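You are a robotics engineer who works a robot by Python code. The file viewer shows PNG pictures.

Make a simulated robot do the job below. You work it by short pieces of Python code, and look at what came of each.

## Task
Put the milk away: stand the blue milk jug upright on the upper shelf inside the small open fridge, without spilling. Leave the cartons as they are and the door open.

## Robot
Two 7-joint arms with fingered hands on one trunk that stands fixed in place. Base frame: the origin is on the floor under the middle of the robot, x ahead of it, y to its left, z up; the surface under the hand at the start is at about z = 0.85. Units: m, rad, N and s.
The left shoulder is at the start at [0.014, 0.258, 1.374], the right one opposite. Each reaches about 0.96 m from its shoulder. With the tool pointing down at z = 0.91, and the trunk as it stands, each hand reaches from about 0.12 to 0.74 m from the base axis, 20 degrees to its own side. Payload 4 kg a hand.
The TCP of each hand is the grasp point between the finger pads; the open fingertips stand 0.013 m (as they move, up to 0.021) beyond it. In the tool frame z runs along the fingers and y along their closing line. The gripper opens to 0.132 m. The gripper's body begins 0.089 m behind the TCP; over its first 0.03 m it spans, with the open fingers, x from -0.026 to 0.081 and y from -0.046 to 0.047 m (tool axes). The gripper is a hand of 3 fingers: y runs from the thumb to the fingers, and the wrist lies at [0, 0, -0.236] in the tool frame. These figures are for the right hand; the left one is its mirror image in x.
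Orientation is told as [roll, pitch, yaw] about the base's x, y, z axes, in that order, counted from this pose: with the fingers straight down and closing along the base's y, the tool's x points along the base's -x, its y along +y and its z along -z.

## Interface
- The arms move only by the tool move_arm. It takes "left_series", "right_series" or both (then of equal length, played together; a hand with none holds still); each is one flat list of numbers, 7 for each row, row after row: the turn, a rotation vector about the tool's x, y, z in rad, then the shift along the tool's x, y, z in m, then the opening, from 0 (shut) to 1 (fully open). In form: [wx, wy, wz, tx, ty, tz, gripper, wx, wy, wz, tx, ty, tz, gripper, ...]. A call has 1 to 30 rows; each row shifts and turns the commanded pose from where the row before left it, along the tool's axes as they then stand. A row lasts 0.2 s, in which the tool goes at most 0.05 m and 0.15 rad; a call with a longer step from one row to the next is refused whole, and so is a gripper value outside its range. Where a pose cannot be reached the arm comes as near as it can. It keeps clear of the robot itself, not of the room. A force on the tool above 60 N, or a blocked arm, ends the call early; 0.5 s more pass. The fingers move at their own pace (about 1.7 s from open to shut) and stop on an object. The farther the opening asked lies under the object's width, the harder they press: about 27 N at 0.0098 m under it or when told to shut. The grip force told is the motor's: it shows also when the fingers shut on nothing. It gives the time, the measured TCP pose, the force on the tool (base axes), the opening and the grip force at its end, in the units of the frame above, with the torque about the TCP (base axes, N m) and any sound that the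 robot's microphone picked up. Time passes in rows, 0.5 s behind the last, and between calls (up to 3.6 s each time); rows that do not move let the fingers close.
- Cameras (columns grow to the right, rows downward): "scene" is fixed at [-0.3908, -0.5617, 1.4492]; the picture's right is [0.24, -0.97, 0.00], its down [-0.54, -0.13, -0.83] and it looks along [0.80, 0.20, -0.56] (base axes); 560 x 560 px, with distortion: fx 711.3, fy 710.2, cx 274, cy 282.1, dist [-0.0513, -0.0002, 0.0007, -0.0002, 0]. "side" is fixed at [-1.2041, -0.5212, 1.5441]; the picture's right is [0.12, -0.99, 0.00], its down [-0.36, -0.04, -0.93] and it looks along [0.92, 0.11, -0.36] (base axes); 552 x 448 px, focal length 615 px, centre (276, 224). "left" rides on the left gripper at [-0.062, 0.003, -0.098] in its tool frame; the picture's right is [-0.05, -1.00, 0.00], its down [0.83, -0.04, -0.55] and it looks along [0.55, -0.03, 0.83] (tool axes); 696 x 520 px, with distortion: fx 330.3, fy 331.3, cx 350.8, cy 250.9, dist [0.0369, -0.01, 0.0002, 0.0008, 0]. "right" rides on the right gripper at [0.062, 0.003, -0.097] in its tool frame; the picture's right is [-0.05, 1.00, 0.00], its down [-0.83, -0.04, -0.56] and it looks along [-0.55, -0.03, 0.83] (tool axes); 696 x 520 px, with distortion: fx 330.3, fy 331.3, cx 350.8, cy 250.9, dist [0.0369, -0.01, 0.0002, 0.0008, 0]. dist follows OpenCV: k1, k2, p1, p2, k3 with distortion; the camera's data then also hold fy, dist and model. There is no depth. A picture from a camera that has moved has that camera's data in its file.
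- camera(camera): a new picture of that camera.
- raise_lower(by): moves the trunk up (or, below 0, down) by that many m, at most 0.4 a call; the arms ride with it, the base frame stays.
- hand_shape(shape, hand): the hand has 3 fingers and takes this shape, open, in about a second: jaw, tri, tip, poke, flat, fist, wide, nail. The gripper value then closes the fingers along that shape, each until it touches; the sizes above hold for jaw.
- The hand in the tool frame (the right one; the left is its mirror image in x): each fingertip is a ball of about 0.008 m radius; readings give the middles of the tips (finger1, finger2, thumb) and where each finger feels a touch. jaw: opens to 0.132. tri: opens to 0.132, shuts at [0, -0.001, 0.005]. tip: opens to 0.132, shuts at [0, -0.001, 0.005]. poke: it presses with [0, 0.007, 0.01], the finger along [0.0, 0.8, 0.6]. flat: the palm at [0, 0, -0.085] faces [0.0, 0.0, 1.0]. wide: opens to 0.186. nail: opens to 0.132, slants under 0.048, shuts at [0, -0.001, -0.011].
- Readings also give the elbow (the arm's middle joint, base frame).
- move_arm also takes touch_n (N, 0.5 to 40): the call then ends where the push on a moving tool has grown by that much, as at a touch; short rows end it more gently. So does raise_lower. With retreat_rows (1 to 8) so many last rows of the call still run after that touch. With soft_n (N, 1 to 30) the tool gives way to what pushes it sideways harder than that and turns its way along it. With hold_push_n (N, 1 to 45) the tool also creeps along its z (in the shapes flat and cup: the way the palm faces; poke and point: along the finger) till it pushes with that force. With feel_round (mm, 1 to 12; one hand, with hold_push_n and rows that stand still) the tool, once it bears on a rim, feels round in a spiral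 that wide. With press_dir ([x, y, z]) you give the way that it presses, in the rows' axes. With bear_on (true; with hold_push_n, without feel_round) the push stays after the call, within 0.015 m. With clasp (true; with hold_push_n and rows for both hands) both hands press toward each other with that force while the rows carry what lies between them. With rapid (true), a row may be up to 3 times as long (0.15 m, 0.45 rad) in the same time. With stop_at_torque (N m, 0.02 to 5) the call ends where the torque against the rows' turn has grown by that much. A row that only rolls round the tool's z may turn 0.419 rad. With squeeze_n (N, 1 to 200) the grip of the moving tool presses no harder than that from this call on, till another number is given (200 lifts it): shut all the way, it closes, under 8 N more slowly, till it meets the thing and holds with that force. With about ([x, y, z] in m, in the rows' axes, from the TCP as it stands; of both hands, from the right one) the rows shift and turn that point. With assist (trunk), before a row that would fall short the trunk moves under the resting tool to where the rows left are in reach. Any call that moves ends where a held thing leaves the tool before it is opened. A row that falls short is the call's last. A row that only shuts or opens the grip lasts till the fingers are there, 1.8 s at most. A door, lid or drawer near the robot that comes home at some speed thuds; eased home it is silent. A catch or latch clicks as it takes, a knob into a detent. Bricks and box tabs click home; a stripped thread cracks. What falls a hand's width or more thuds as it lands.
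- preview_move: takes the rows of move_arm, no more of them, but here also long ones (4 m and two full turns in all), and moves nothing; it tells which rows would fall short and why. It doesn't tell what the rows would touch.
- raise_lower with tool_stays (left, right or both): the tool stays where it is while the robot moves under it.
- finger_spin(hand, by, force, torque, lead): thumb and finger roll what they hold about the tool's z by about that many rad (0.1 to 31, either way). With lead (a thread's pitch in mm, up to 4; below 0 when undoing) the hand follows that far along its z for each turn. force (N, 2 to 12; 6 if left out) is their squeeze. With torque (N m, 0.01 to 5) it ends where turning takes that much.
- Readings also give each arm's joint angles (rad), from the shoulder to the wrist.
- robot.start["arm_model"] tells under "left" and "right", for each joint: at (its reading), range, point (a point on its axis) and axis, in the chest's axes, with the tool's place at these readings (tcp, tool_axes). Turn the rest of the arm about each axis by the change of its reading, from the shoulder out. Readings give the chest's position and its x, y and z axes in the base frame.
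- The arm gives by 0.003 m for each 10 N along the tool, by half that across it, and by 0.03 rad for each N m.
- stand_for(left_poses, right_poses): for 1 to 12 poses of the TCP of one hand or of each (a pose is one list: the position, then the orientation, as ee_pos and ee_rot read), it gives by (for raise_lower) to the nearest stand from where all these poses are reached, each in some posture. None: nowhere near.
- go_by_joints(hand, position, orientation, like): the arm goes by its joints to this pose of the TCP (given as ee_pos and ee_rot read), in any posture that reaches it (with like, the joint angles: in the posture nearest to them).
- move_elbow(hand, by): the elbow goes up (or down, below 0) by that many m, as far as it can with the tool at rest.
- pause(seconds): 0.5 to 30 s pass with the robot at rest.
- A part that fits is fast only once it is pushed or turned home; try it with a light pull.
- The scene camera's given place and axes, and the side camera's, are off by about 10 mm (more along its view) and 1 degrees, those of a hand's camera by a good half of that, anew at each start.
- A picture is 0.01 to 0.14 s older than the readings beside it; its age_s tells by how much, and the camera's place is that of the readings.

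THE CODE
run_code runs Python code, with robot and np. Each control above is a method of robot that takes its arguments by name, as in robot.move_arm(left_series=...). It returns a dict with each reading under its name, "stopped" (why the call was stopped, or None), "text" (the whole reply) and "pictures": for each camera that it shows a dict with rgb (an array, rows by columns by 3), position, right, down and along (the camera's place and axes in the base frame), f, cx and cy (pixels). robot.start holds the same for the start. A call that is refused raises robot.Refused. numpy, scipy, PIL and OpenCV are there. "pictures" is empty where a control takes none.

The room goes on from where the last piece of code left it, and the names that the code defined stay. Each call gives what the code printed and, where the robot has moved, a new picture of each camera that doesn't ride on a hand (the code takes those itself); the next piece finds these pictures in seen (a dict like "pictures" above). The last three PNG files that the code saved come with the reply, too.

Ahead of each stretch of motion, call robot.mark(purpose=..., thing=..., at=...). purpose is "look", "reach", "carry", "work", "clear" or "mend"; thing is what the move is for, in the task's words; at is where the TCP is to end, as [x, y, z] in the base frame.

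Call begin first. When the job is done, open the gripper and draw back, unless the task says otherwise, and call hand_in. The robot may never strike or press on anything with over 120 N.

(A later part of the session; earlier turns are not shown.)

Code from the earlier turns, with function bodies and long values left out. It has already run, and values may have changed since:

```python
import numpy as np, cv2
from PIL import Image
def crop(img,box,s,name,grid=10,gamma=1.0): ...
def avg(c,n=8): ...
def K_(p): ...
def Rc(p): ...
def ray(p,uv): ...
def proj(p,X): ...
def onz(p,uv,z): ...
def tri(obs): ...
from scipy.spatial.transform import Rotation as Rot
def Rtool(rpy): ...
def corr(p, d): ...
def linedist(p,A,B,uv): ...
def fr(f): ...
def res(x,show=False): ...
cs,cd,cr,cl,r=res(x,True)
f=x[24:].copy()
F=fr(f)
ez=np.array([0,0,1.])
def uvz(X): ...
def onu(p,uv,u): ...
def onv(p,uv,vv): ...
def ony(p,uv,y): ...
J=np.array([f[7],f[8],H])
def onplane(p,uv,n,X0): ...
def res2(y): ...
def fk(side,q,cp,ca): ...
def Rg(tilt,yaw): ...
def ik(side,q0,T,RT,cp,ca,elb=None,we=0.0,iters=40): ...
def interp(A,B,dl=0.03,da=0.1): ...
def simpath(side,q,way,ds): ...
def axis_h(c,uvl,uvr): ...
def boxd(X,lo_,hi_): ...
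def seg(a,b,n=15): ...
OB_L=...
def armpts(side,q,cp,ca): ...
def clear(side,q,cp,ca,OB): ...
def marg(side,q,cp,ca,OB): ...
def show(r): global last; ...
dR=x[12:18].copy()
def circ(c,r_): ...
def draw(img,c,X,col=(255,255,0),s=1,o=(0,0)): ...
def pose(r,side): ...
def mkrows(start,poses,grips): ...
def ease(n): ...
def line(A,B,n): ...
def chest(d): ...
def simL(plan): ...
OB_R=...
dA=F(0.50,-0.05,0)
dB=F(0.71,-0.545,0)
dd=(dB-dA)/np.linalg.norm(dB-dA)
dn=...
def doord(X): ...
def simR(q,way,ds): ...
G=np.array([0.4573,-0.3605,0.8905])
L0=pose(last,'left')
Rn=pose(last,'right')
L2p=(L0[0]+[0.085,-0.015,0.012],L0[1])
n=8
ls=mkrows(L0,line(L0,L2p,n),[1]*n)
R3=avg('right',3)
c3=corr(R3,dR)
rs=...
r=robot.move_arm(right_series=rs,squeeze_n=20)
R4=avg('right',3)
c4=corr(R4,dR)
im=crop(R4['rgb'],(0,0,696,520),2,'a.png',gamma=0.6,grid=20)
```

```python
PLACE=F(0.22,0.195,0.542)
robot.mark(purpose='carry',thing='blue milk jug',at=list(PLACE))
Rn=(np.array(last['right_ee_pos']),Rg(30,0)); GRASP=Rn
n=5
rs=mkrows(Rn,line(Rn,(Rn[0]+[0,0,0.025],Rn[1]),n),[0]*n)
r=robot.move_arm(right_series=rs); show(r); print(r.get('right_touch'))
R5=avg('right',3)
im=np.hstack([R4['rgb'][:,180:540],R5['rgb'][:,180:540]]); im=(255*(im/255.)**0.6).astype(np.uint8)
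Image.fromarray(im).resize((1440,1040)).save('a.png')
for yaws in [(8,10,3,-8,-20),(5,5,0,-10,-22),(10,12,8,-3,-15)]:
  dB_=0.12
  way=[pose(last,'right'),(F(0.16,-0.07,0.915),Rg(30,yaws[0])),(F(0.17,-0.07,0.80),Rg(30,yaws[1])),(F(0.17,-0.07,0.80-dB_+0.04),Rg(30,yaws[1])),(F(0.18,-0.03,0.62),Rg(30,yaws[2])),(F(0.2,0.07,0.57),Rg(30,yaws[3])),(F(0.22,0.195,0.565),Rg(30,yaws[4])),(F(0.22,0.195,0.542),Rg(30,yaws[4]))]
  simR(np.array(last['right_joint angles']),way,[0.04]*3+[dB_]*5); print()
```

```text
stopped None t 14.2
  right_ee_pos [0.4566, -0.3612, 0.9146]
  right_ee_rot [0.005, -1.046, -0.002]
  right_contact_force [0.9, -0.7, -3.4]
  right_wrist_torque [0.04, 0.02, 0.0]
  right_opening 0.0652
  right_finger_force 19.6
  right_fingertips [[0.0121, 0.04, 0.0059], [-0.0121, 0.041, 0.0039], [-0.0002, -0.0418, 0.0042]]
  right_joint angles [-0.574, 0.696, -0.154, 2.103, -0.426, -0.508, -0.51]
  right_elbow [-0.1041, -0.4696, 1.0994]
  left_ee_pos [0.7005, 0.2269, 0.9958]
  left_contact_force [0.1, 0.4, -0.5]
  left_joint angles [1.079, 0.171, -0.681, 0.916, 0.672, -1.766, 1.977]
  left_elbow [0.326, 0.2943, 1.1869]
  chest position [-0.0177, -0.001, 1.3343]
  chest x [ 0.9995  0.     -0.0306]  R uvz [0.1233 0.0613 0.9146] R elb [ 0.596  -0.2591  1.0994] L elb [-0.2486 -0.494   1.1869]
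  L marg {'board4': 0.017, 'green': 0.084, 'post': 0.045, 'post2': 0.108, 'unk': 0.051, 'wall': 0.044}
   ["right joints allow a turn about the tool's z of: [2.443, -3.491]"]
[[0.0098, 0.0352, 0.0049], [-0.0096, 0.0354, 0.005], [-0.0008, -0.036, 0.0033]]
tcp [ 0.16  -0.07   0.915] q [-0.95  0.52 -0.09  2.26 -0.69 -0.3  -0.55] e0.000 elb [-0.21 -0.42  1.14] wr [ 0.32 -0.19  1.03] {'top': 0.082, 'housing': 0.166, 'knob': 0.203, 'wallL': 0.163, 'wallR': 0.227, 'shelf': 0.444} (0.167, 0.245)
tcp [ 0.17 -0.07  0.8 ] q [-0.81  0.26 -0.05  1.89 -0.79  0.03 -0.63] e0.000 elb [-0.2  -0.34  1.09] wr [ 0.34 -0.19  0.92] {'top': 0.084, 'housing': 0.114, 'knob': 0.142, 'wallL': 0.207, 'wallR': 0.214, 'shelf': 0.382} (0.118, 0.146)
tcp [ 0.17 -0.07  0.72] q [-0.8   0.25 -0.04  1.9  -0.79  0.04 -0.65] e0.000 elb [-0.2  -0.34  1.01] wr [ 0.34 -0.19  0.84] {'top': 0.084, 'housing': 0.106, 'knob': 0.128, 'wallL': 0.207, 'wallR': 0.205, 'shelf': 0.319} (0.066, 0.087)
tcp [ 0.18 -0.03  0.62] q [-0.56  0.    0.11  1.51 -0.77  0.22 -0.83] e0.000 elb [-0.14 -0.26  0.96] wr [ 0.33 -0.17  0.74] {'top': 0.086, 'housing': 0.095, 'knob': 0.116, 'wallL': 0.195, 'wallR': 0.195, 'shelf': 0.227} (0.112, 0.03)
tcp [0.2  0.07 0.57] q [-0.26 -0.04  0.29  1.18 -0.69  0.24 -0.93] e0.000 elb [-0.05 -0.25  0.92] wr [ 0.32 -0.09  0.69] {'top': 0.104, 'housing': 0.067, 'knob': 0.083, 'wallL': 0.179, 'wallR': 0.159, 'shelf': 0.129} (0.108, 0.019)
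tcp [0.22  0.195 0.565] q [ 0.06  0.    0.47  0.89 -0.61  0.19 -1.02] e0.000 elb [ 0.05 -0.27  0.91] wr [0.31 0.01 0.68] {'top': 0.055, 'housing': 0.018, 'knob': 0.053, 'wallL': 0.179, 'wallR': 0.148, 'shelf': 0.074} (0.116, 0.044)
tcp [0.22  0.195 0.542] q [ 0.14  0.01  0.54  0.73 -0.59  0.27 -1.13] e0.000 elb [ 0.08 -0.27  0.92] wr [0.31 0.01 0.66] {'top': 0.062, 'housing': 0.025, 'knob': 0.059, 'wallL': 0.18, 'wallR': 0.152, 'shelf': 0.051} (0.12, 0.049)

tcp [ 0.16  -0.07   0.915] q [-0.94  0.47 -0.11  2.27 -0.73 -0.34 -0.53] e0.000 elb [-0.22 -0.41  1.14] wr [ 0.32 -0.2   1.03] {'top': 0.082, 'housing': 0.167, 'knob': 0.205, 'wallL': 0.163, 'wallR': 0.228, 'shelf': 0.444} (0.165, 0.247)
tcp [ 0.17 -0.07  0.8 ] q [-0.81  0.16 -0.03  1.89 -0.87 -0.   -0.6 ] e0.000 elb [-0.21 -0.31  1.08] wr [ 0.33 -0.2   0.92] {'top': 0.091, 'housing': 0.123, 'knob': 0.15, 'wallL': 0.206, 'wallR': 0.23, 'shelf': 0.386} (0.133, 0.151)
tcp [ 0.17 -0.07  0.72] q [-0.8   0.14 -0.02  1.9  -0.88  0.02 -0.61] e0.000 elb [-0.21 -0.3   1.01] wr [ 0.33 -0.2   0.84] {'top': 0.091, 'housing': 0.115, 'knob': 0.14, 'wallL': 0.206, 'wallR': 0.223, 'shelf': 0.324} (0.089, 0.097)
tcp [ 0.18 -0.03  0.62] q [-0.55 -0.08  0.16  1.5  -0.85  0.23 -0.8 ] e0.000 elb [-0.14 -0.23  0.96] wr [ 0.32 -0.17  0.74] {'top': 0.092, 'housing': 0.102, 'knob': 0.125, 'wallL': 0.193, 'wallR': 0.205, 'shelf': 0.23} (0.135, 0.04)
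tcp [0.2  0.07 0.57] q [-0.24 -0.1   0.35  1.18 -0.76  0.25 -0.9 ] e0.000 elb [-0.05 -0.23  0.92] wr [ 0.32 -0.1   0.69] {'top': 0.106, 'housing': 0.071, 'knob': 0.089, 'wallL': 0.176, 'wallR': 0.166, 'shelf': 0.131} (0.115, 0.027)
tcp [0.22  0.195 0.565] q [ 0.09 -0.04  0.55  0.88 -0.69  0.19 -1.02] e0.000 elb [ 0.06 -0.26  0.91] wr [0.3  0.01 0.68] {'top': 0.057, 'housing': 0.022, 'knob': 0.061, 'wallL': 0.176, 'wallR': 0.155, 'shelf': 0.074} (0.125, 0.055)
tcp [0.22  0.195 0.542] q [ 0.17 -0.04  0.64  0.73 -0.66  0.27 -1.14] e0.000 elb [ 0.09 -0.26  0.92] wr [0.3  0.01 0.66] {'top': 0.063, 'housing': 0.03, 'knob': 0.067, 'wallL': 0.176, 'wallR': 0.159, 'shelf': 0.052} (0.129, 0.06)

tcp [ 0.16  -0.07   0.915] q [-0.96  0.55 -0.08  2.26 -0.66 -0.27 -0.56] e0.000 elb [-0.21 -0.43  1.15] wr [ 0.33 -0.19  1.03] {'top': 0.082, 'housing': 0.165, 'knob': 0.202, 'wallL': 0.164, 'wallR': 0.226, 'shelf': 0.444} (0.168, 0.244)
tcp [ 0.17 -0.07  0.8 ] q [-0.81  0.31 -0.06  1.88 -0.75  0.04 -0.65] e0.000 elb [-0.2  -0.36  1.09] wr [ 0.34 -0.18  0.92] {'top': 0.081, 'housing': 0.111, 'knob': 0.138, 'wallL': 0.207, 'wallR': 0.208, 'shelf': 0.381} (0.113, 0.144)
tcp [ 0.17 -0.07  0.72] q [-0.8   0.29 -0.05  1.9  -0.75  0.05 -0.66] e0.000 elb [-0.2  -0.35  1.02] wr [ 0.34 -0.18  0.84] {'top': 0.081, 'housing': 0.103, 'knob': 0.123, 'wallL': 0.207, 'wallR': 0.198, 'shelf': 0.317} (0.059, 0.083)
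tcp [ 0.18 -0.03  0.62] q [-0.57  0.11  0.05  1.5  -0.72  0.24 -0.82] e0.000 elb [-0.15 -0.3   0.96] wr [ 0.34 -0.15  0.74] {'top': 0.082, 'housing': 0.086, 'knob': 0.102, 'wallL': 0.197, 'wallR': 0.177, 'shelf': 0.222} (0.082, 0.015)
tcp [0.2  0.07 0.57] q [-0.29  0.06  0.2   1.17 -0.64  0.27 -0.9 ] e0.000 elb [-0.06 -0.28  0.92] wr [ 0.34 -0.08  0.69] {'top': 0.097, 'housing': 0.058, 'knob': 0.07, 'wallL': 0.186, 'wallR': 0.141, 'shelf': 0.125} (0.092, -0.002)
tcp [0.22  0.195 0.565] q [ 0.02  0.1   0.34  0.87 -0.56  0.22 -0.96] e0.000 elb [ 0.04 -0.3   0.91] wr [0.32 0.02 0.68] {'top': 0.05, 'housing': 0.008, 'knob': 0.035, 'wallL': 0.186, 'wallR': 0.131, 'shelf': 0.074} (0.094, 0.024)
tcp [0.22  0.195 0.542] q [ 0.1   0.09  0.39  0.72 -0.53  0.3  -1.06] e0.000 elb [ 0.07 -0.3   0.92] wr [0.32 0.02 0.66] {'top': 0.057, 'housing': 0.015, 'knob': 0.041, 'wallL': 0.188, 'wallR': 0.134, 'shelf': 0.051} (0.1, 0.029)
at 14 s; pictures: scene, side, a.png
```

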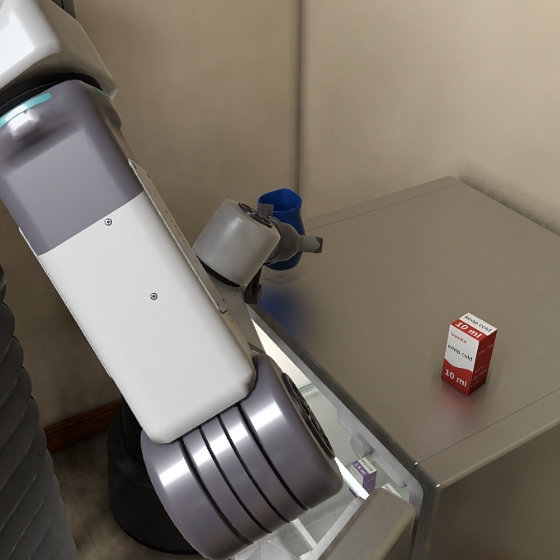

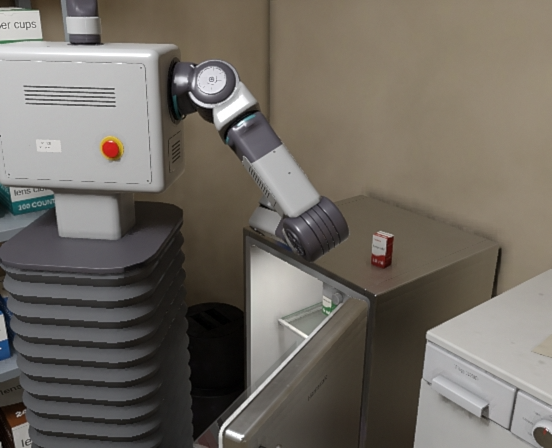

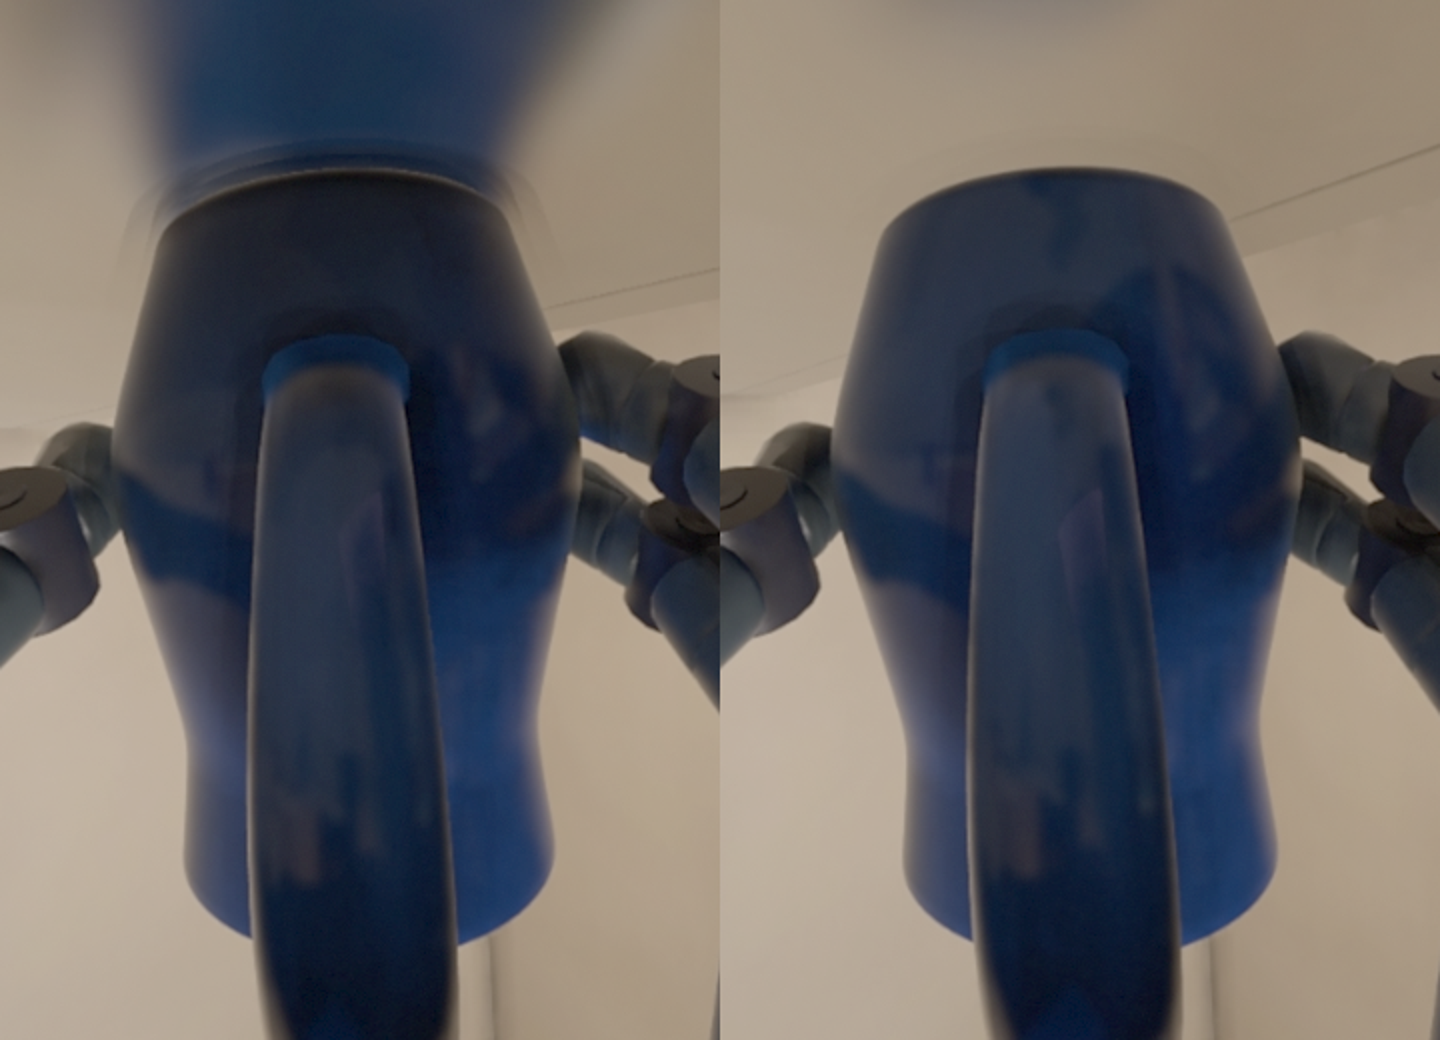

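```python
from scipy.interpolate import PchipInterpolator
def curve(wps,n):
    # wps rows: u,v,z,yaw
    w=np.array(wps,float); s=np.r_[0,np.cumsum(np.linalg.norm(np.diff(w[:,:3],axis=0),axis=1))]
    sp=PchipInterpolator(s/s[-1],w); return [(F(*a[:3]),Rg(30,a[3])) for a in sp(ease(n))]
def cur_wp(yaw): return list(uvz(last['right_ee_pos']))+[yaw]
def simposes(poses,d=None):
    q=np.array(last['right_joint angles']); cp,ca=(np.array(last['chest position']),np.array(last['chest axes']))
    mm={}; dm=[9,9]
    for p,R in poses:
        q,e=ik('right',q,p,R,cp,ca)
        for kk,vv in marg('right',q,cp,ca,OB_R).items(): mm[kk]=min(mm.get(kk,9),vv)
        X,pts=armpts('right',q,cp,ca)[:2]; dm=np.minimum(dm,doord(X))
    print('sim q',q.round(2),'e',round(e,4),'elb',pts[3].round(3),mm,dm)
ps=curve([cur_wp(0),(0.135,-0.025,0.92,3),(0.142,-0.063,0.907,5),(0.145,-0.073,0.87,6),(0.145,-0.073,0.78,7)],15)
print(np.array([uvz(p) for p,_ in ps]).round(3)); simposes(ps)
rs=mkrows((np.array(last['right_ee_pos']),Rg(30,0)),ps,[0]*len(ps))
pv=robot.preview_move(right_series=rs); print(pv['text'])
assert 'every row is in reach' in pv['text']
r=robot.move_arm(right_series=rs); show(r); print(r.get('right_touch'))
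R6=avg('right',3); im=(255*(R6['rgb'][::-1,::-1]/255.)**0.8).astype(np.uint8); Image.fromarray(im).resize((1392,1040)).save('a.png')
```

```text
[[ 0.124  0.058  0.915]
 [ 0.125  0.05   0.916]
 [ 0.126  0.036  0.918]
 [ 0.129  0.019  0.919]
 [ 0.132 -0.003  0.92 ]
 [ 0.135 -0.026  0.92 ]
 [ 0.14  -0.054  0.913]
 [ 0.143 -0.068  0.897]
 [ 0.145 -0.073  0.869]
 [ 0.145 -0.073  0.845]
 [ 0.145 -0.073  0.823]
 [ 0.145 -0.073  0.805]
 [ 0.145 -0.073  0.791]
 [ 0.145 -0.073  0.783]
 [ 0.145 -0.073  0.78 ]]
sim q [-0.74  0.14 -0.06  1.8  -0.91  0.02 -0.6 ] e 0.0 elb [-0.191 -0.302  1.069] {'top': 0.08, 'housing': 0.131, 'knob': 0.161, 'wallL': 0.157, 'wallR': 0.221, 'shelf': 0.37} [0.13  0.151]
every row is in reach
right fingertips at the last pose, as now bent (base frame): [[0.34, -0.242, 0.768], [0.352, -0.24, 0.789], [0.355, -0.323, 0.779]]
stopped None t 17.5
  right_ee_pos [0.3457, -0.2805, 0.7825]
  right_ee_rot [0.008, -1.045, 0.116]
  right_contact_force [-0.5, -0.8, -3.2]
  right_wrist_torque [-0.02, 0.01, 0.01]
  right_opening 0.0649
  right_finger_force 20.5
  right_fingertips [[0.0121, 0.04, 0.0059], [-0.0121, 0.041, 0.0039], [-0.0002, -0.0418, 0.0042]]
  right_joint angles [-0.744, 0.14, -0.063, 1.819, -0.904, 0.016, -0.607]
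  right_elbow [-0.1946, -0.306, 1.0716]
  left_ee_pos [0.7003, 0.2275, 0.9958]
  left_contact_force [0.6, -0.3, -0.7]
  left_joint angles [1.08, 0.169, -0.681, 0.911, 0.672, -1.765, 1.976]
  left_elbow [0.3259, 0.2987, 1.1885]
  chest position [-0.018, 0.0007, 1.3354]
  chest x [ 0.9996  0.     -0.03  ]  R uvz [ 0.1445 -0.0742  0.7825] R elb [ 0.5441 -0.4387  1.0716] L elb [-0.2516 -0.4972  1.1885]
  L marg {'board4': 0.016, 'green': 0.085, 'post': 0.046, 'post2': 0.106, 'unk': 0.051, 'wall': 0.043}
   ["right joints allow a turn about the tool's z of: [3.316, -2.793]"]
[[0.0105, 0.0345, 0.0047], [-0.01, 0.0363, 0.0054], [-0.001, -0.036, 0.0021]]
at 18 s; pictures: scene, side, a.png
```

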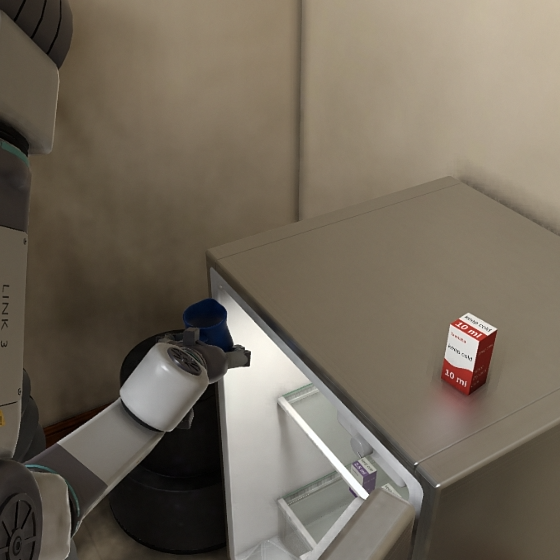

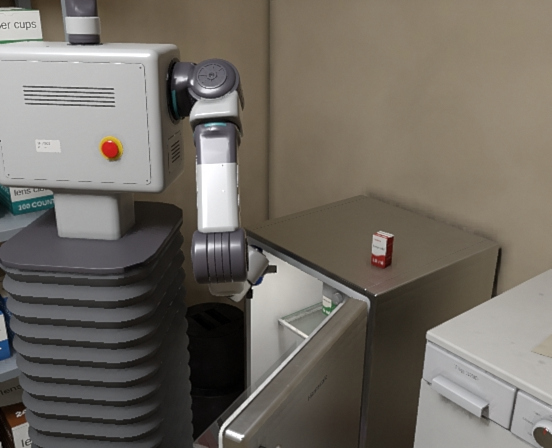

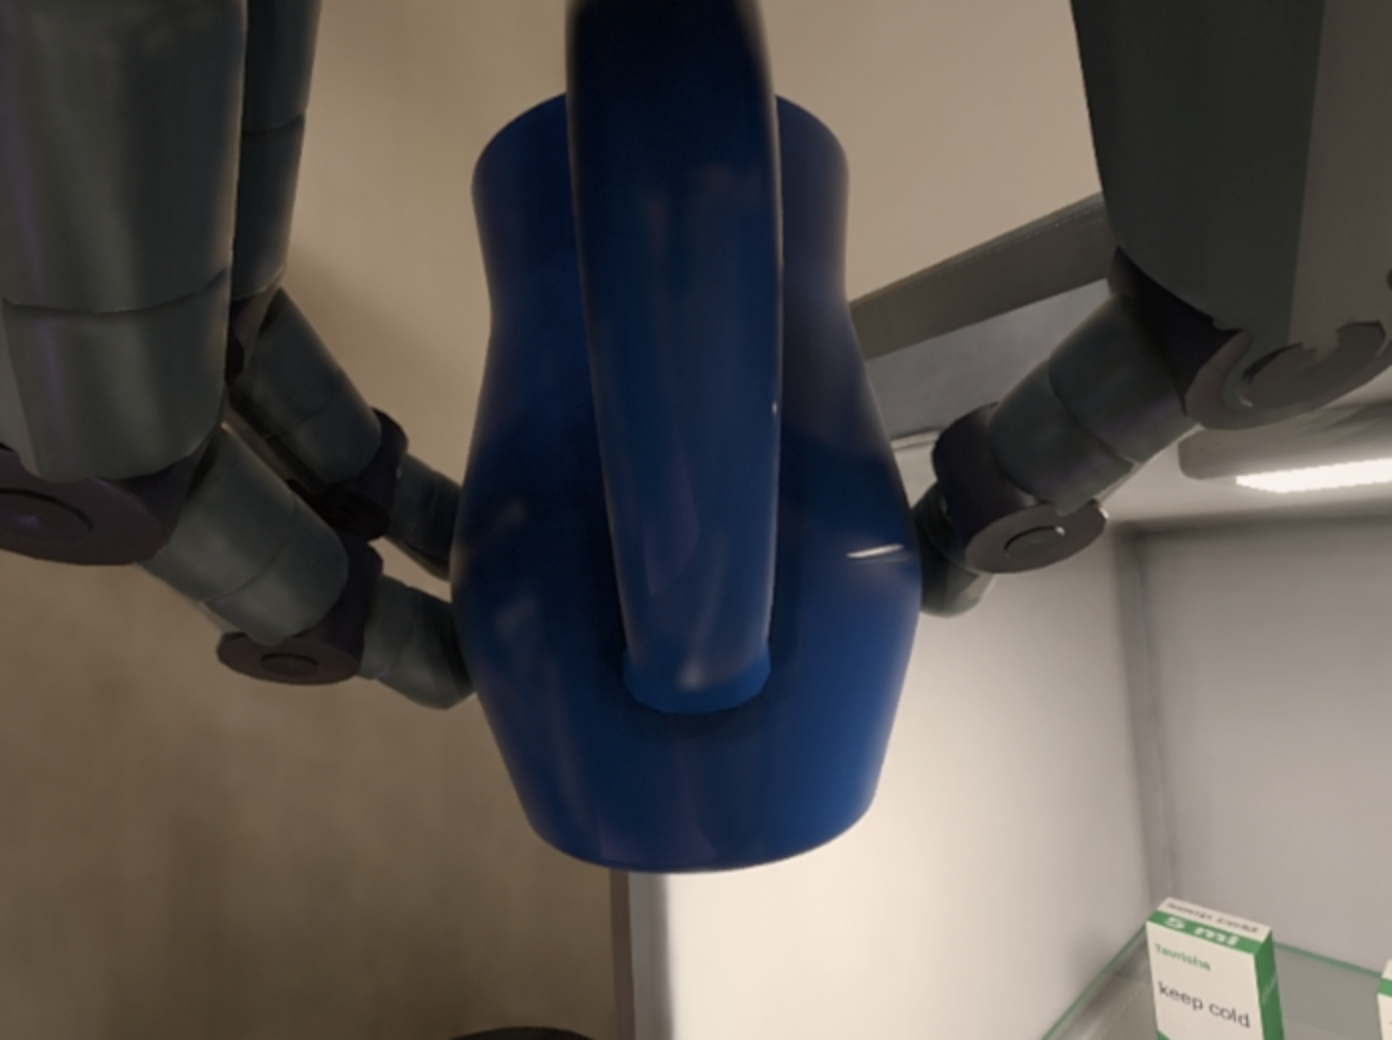

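```python
r=robot.raise_lower(by=-0.08,tool_stays='left'); show(r); print(r.get('right_touch'))
R7=avg('right',4); c7=corr(R7,dR)
im=crop(R7['rgb'],(0,0,350,220),4,'a.png',gamma=0.9,grid=10)
Image.fromarray(R7['rgb'][::-1,::-1]).resize((1392,1040)).save('b.png')
```

```text
stopped None t 19.4
  right_ee_pos [0.3467, -0.2813, 0.7012]
  right_ee_rot [0.008, -1.046, 0.114]
  right_contact_force [-0.4, 0.0, -3.7]
  right_wrist_torque [-0.03, 0.03, 0.02]
  right_opening 0.0649
  right_finger_force 20.2
  right_fingertips [[0.0121, 0.04, 0.0059], [-0.0121, 0.041, 0.0039], [-0.0002, -0.0418, 0.0042]]
  right_joint angles [-0.74, 0.11, -0.049, 1.855, -0.838, 0.038, -0.702]
  right_elbow [-0.1897, -0.2952, 0.998]
  left_ee_pos [0.6996, 0.2276, 0.9983]
  left_contact_force [-0.4, 0.0, 0.2]
  left_joint angles [1.157, 0.215, -0.62, 1.127, 0.698, -1.972, 2.046]
  left_elbow [0.346, 0.3148, 1.1129]
  chest position [0.0017, -0.0005, 1.2539]
  chest x [ 0.9961  0.     -0.0881]  R uvz [ 0.1443 -0.0729  0.7012] R elb [ 0.533  -0.4429  0.998 ] L elb [-0.2772 -0.4943  1.1129]
  L marg {'board4': 0.077, 'green': 0.008, 'post': 0.062, 'post2': 0.1, 'unk': 0.014, 'wall': 0.044}
[[0.0093, 0.0348, 0.0053], [-0.0106, 0.0369, 0.0047], [-0.0009, -0.0352, 0.0019]]
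at 19 s; pictures: scene, side, a.png, b.png
```

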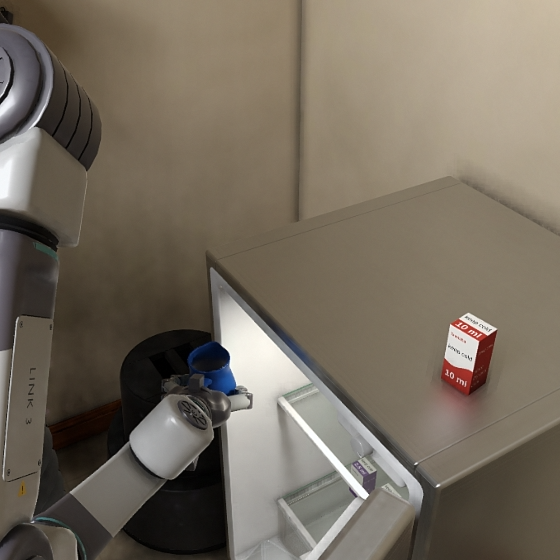

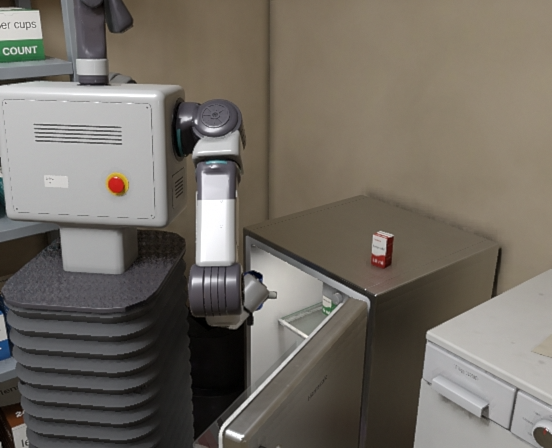

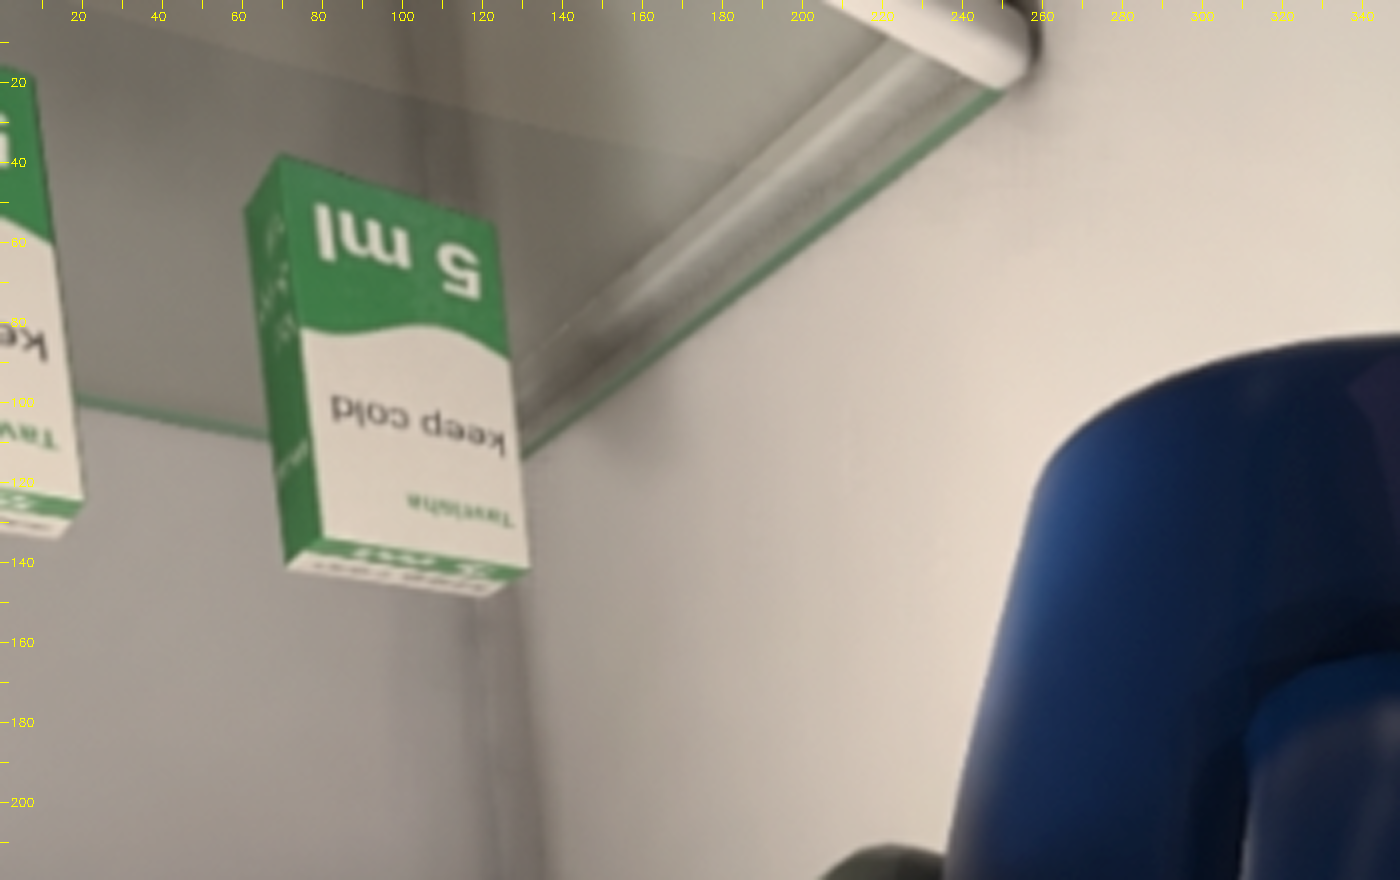

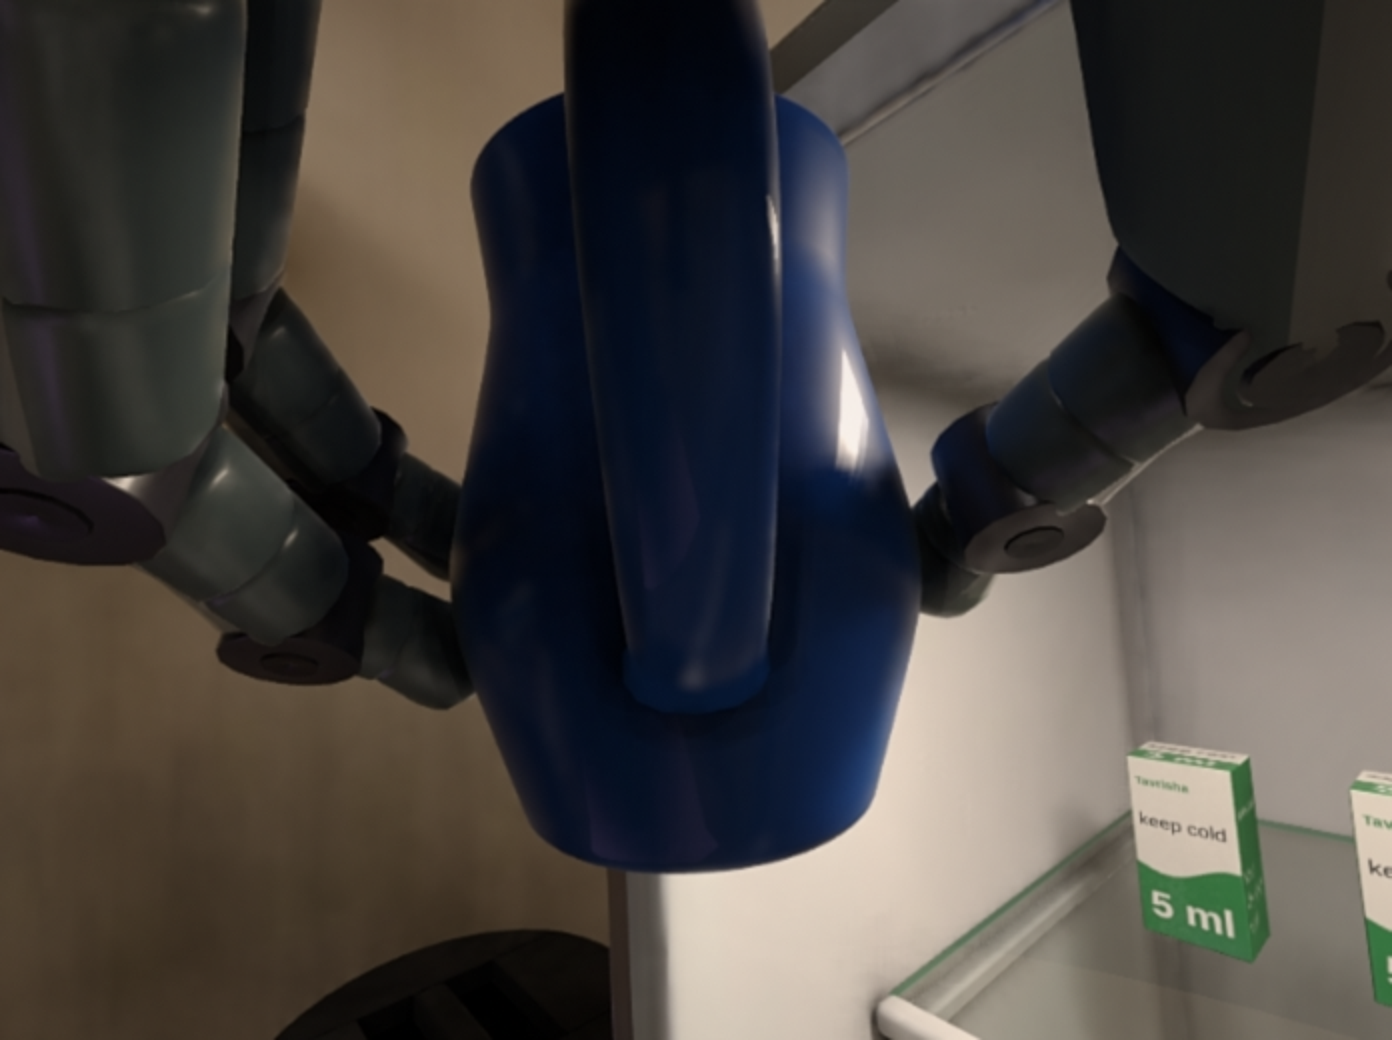

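```python
c6=corr(R6,dR)
print('trim corner',[ (uvz(X),e) for X,e in [tri([(c7,(251,22)),(cs,(282.5,396)),(cd,(281,317.5))])]])
for u in (0.036,0.04): print('edge',u,[uvz(onu(c7,q,u)) for q in [(249,22.5),(190,69),(130,114)]], uvz(onu(c7,(257,12),u)))
X,e=tri([(c7,(131.5,142)),(c6,(695.5-1146/2,519.5-917/2))]); print('carton top left front',uvz(X),e)
X,e=tri([(c7,(123.5,55)),(cd,(322.5,313))]); print('carton bottom left front',uvz(X),e)
for z in (0.498,0.505):
    print(z,[uvz(onz(c7,q,z)).round(3) for q in [(123.5,55),(69.5,38),(61,52),(8.5,18),(20,99.5),(66,108),(207,0),(230,0)]])
```

```text
trim corner [(array([0.0446, 0.1174, 0.5125]), [0.0029, 0.003, 0.0026])]
edge 0.036 [array([0.036 , 0.1275, 0.5061]), array([0.036 , 0.2458, 0.5073]), array([0.036 , 0.4436, 0.5073])] [0.036  0.1146 0.5027]
edge 0.04 [array([0.04  , 0.1219, 0.5101]), array([0.04  , 0.2377, 0.5113]), array([0.04  , 0.4315, 0.5112])] [0.04   0.1092 0.5068]
carton top left front [0.1019 0.2477 0.5994] [0.0003, 0.0003]
carton bottom left front [0.099  0.2541 0.5105] [0.0014, 0.0014]
0.498 [array([0.089, 0.283, 0.498]), array([0.134, 0.285, 0.498]), array([0.134, 0.321, 0.498]), array([0.175, 0.284, 0.498]), array([0.146, 0.507, 0.498]), array([0.098, 0.505, 0.498]), array([0.069, 0.138, 0.498]), array([0.056, 0.124, 0.498])]
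0.505 [array([0.094, 0.269, 0.505]), array([0.137, 0.27 , 0.505]), array([0.137, 0.305, 0.505]), array([0.177, 0.269, 0.505]), array([0.149, 0.485, 0.505]), array([0.103, 0.483, 0.505]), array([0.075, 0.128, 0.505]), array([0.062, 0.115, 0.505])]
at 19 s; pictures: none, as the robot has not moved
```

```python
cpn,can=np.array(last['chest position']),np.array(last['chest axes'])
q=np.array(last['left_joint angles']); T0,RL_=fk('left',q,cpn,can)[2:]
offL=np.array([0.012,-0.004,0.025])
for k in range(1,6): q,e=ik('left',q,T0+offL*k/5,RL_,cpn,can)
print(q.round(2),marg('left',q,cpn,can,OB_L))
OB_R['shelf']=([0,0.108,0.495],[0.543,0.5,0.512])
PLACE=F(0.2,0.185,0.549)
ps=curve([cur_wp(6.5),(0.15,-0.055,0.635,3),(0.162,-0.015,0.595,-3),(0.175,0.035,0.58,-10)],11)
ps2=curve([(0.175,0.035,0.58,-10),(0.2,0.185,0.568,-24)],10)
simposes(ps); simposes(ps+ps2+[(PLACE,Rg(30,-24))])
rs=mkrows((np.array(last['right_ee_pos']),Rg(30,6.6)),ps,[0]*len(ps))
L0=pose(last,'left'); ls=mkrows(L0,line(L0,(L0[0]+offL,L0[1]),len(ps)),[1]*len(ps))
pv=robot.preview_move(right_series=rs,left_series=ls); print(pv['text'])
```

```text
[ 1.23  0.19 -0.63  1.04  0.71 -1.98  2.03] {'board4': 0.071, 'green': 0.03, 'post': 0.054, 'post2': 0.104, 'unk': 0.028, 'wall': 0.038}
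sim q [-0.3  -0.19  0.32  1.3  -0.74  0.22 -0.98] e 0.0 elb [-0.06  -0.203  0.93 ] {'top': 0.1, 'housing': 0.098, 'knob': 0.122, 'wallL': 0.157, 'wallR': 0.205, 'shelf': 0.158} [0.106 0.058]
sim q [ 0.16 -0.12  0.66  0.85 -0.65  0.22 -1.18] e 0.0 elb [ 0.09  -0.234  0.915] {'top': 0.06, 'housing': 0.042, 'knob': 0.087, 'wallL': 0.152, 'wallR': 0.184, 'shelf': 0.053} [0.106 0.057]
every row is in reach
left fingertips at the last pose, as now bent (base frame): [[0.724, 0.297, 1.017], [0.7, 0.297, 1.017], [0.712, 0.148, 1.018]]
right fingertips at the last pose, as now bent (base frame): [[0.407, -0.34, 0.567], [0.419, -0.341, 0.587], [0.399, -0.421, 0.577]]
at 19 s; pictures: scene, side
```

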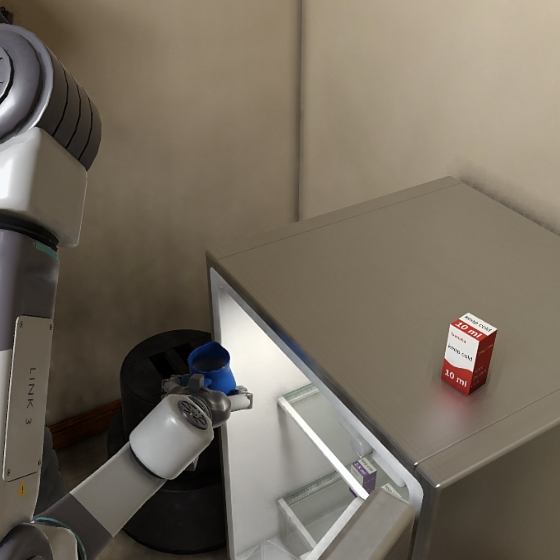

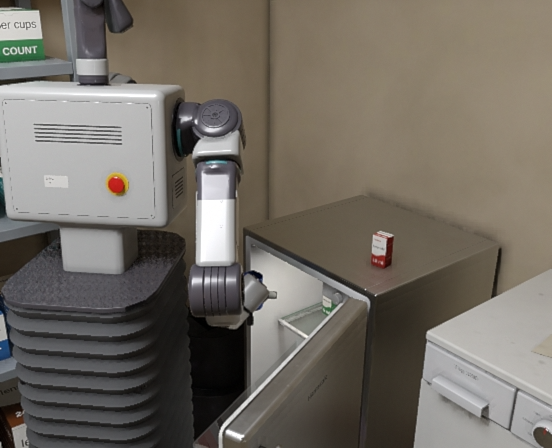

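```python
def trace(poses):
    q=np.array(last['right_joint angles']); cp,ca=(np.array(last['chest position']),np.array(last['chest axes'])); out=[]
    for p,R in poses:
        q,e=ik('right',q,p,R,cp,ca); out.append(fk('right',q,cp,ca)[0][3])
    return np.array(out)
ps=curve([cur_wp(6.5),(0.15,-0.055,0.635,7.5),(0.16,-0.015,0.595,4),(0.17,0.035,0.58,-2)],11)
ps2=curve([(0.17,0.035,0.58,-2),(0.19,0.185,0.568,-19)],10)
PLACE=F(0.19,0.185,0.549)
simposes(ps); simposes(ps+ps2+[(PLACE,Rg(30,-19))]); E=trace(ps+ps2); print(E[::2].round(3))
assert E[:,1].max()<-0.235
rs=mkrows((np.array(last['right_ee_pos']),Rg(30,6.6)),ps,[0]*len(ps))
pv=robot.preview_move(right_series=rs,left_series=ls); assert 'every row is in reach' in pv['text']
robot.mark(purpose='carry',thing='blue milk jug',at=list(PLACE))
r=robot.move_arm(right_series=rs,left_series=ls); show(r); print(r.get('right_touch'))
R8=avg('right',4); c8=corr(R8,dR)
im=crop(R8['rgb'],(0,0,350,300),4,'a.png',gamma=0.9,grid=10)
Image.fromarray(R8['rgb'][::-1,::-1]).resize((1392,1040)).save('b.png')
```

```text
sim q [-0.34 -0.03  0.2   1.28 -0.73  0.25 -0.89] e 0.0 elb [-0.072 -0.252  0.929] {'top': 0.099, 'housing': 0.081, 'knob': 0.1, 'wallL': 0.161, 'wallR': 0.181, 'shelf': 0.151} [0.105 0.032]
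sim q [ 0.12 -0.05  0.53  0.84 -0.63  0.23 -1.1 ] e 0.0 elb [ 0.078 -0.255  0.913] {'top': 0.057, 'housing': 0.033, 'knob': 0.076, 'wallL': 0.151, 'wallR': 0.171, 'shelf': 0.052} [0.105 0.032]
[[-0.185 -0.286  0.996]
 [-0.172 -0.275  0.984]
 [-0.145 -0.265  0.964]
 [-0.109 -0.256  0.944]
 [-0.082 -0.253  0.933]
 [-0.072 -0.252  0.929]
 [-0.063 -0.253  0.926]
 [-0.035 -0.253  0.919]
 [ 0.005 -0.254  0.912]
 [ 0.042 -0.254  0.911]
 [ 0.058 -0.255  0.911]]
stopped None t 22.1
  right_ee_pos [0.4055, -0.3758, 0.5796]
  right_ee_rot [0.008, -1.043, -0.035]
  right_contact_force [0.5, 0.2, -3.4]
  right_wrist_torque [0.04, 0.03, -0.02]
  right_opening 0.0646
  right_finger_force 20.2
  right_fingertips [[0.0121, 0.04, 0.0059], [-0.0121, 0.041, 0.0039], [-0.0002, -0.0418, 0.0042]]
  right_joint angles [-0.349, -0.019, 0.185, 1.297, -0.726, 0.243, -0.878]
  right_elbow [-0.0783, -0.2565, 0.9283]
  left_ee_pos [0.7124, 0.2238, 1.0201]
  left_contact_force [-0.7, 1.0, 0.6]
  left_joint angles [1.229, 0.185, -0.625, 1.049, 0.703, -1.979, 2.03]
  left_elbow [0.3559, 0.3042, 1.1321]
  chest position [0.002, 0.0001, 1.2539]
  chest x [ 0.996   0.     -0.0889]  R uvz [0.1697 0.0355 0.5796] R elb [ 0.4269 -0.3913  0.9283] L elb [-0.2767 -0.4798  1.1321]
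  L marg {'board4': 0.072, 'green': 0.028, 'post': 0.055, 'post2': 0.104, 'unk': 0.027, 'wall': 0.039}
   ["left joints allow a turn about the tool's z of: [5.236, -1.047]", "right joints allow a turn about the tool's z of: [5.061, -1.745]"]
[[0.0099, 0.0356, 0.0052], [-0.0103, 0.036, 0.0049], [-0.0014, -0.0354, 0.0019]]
at 22 s; pictures: scene, side, a.png, b.png
```

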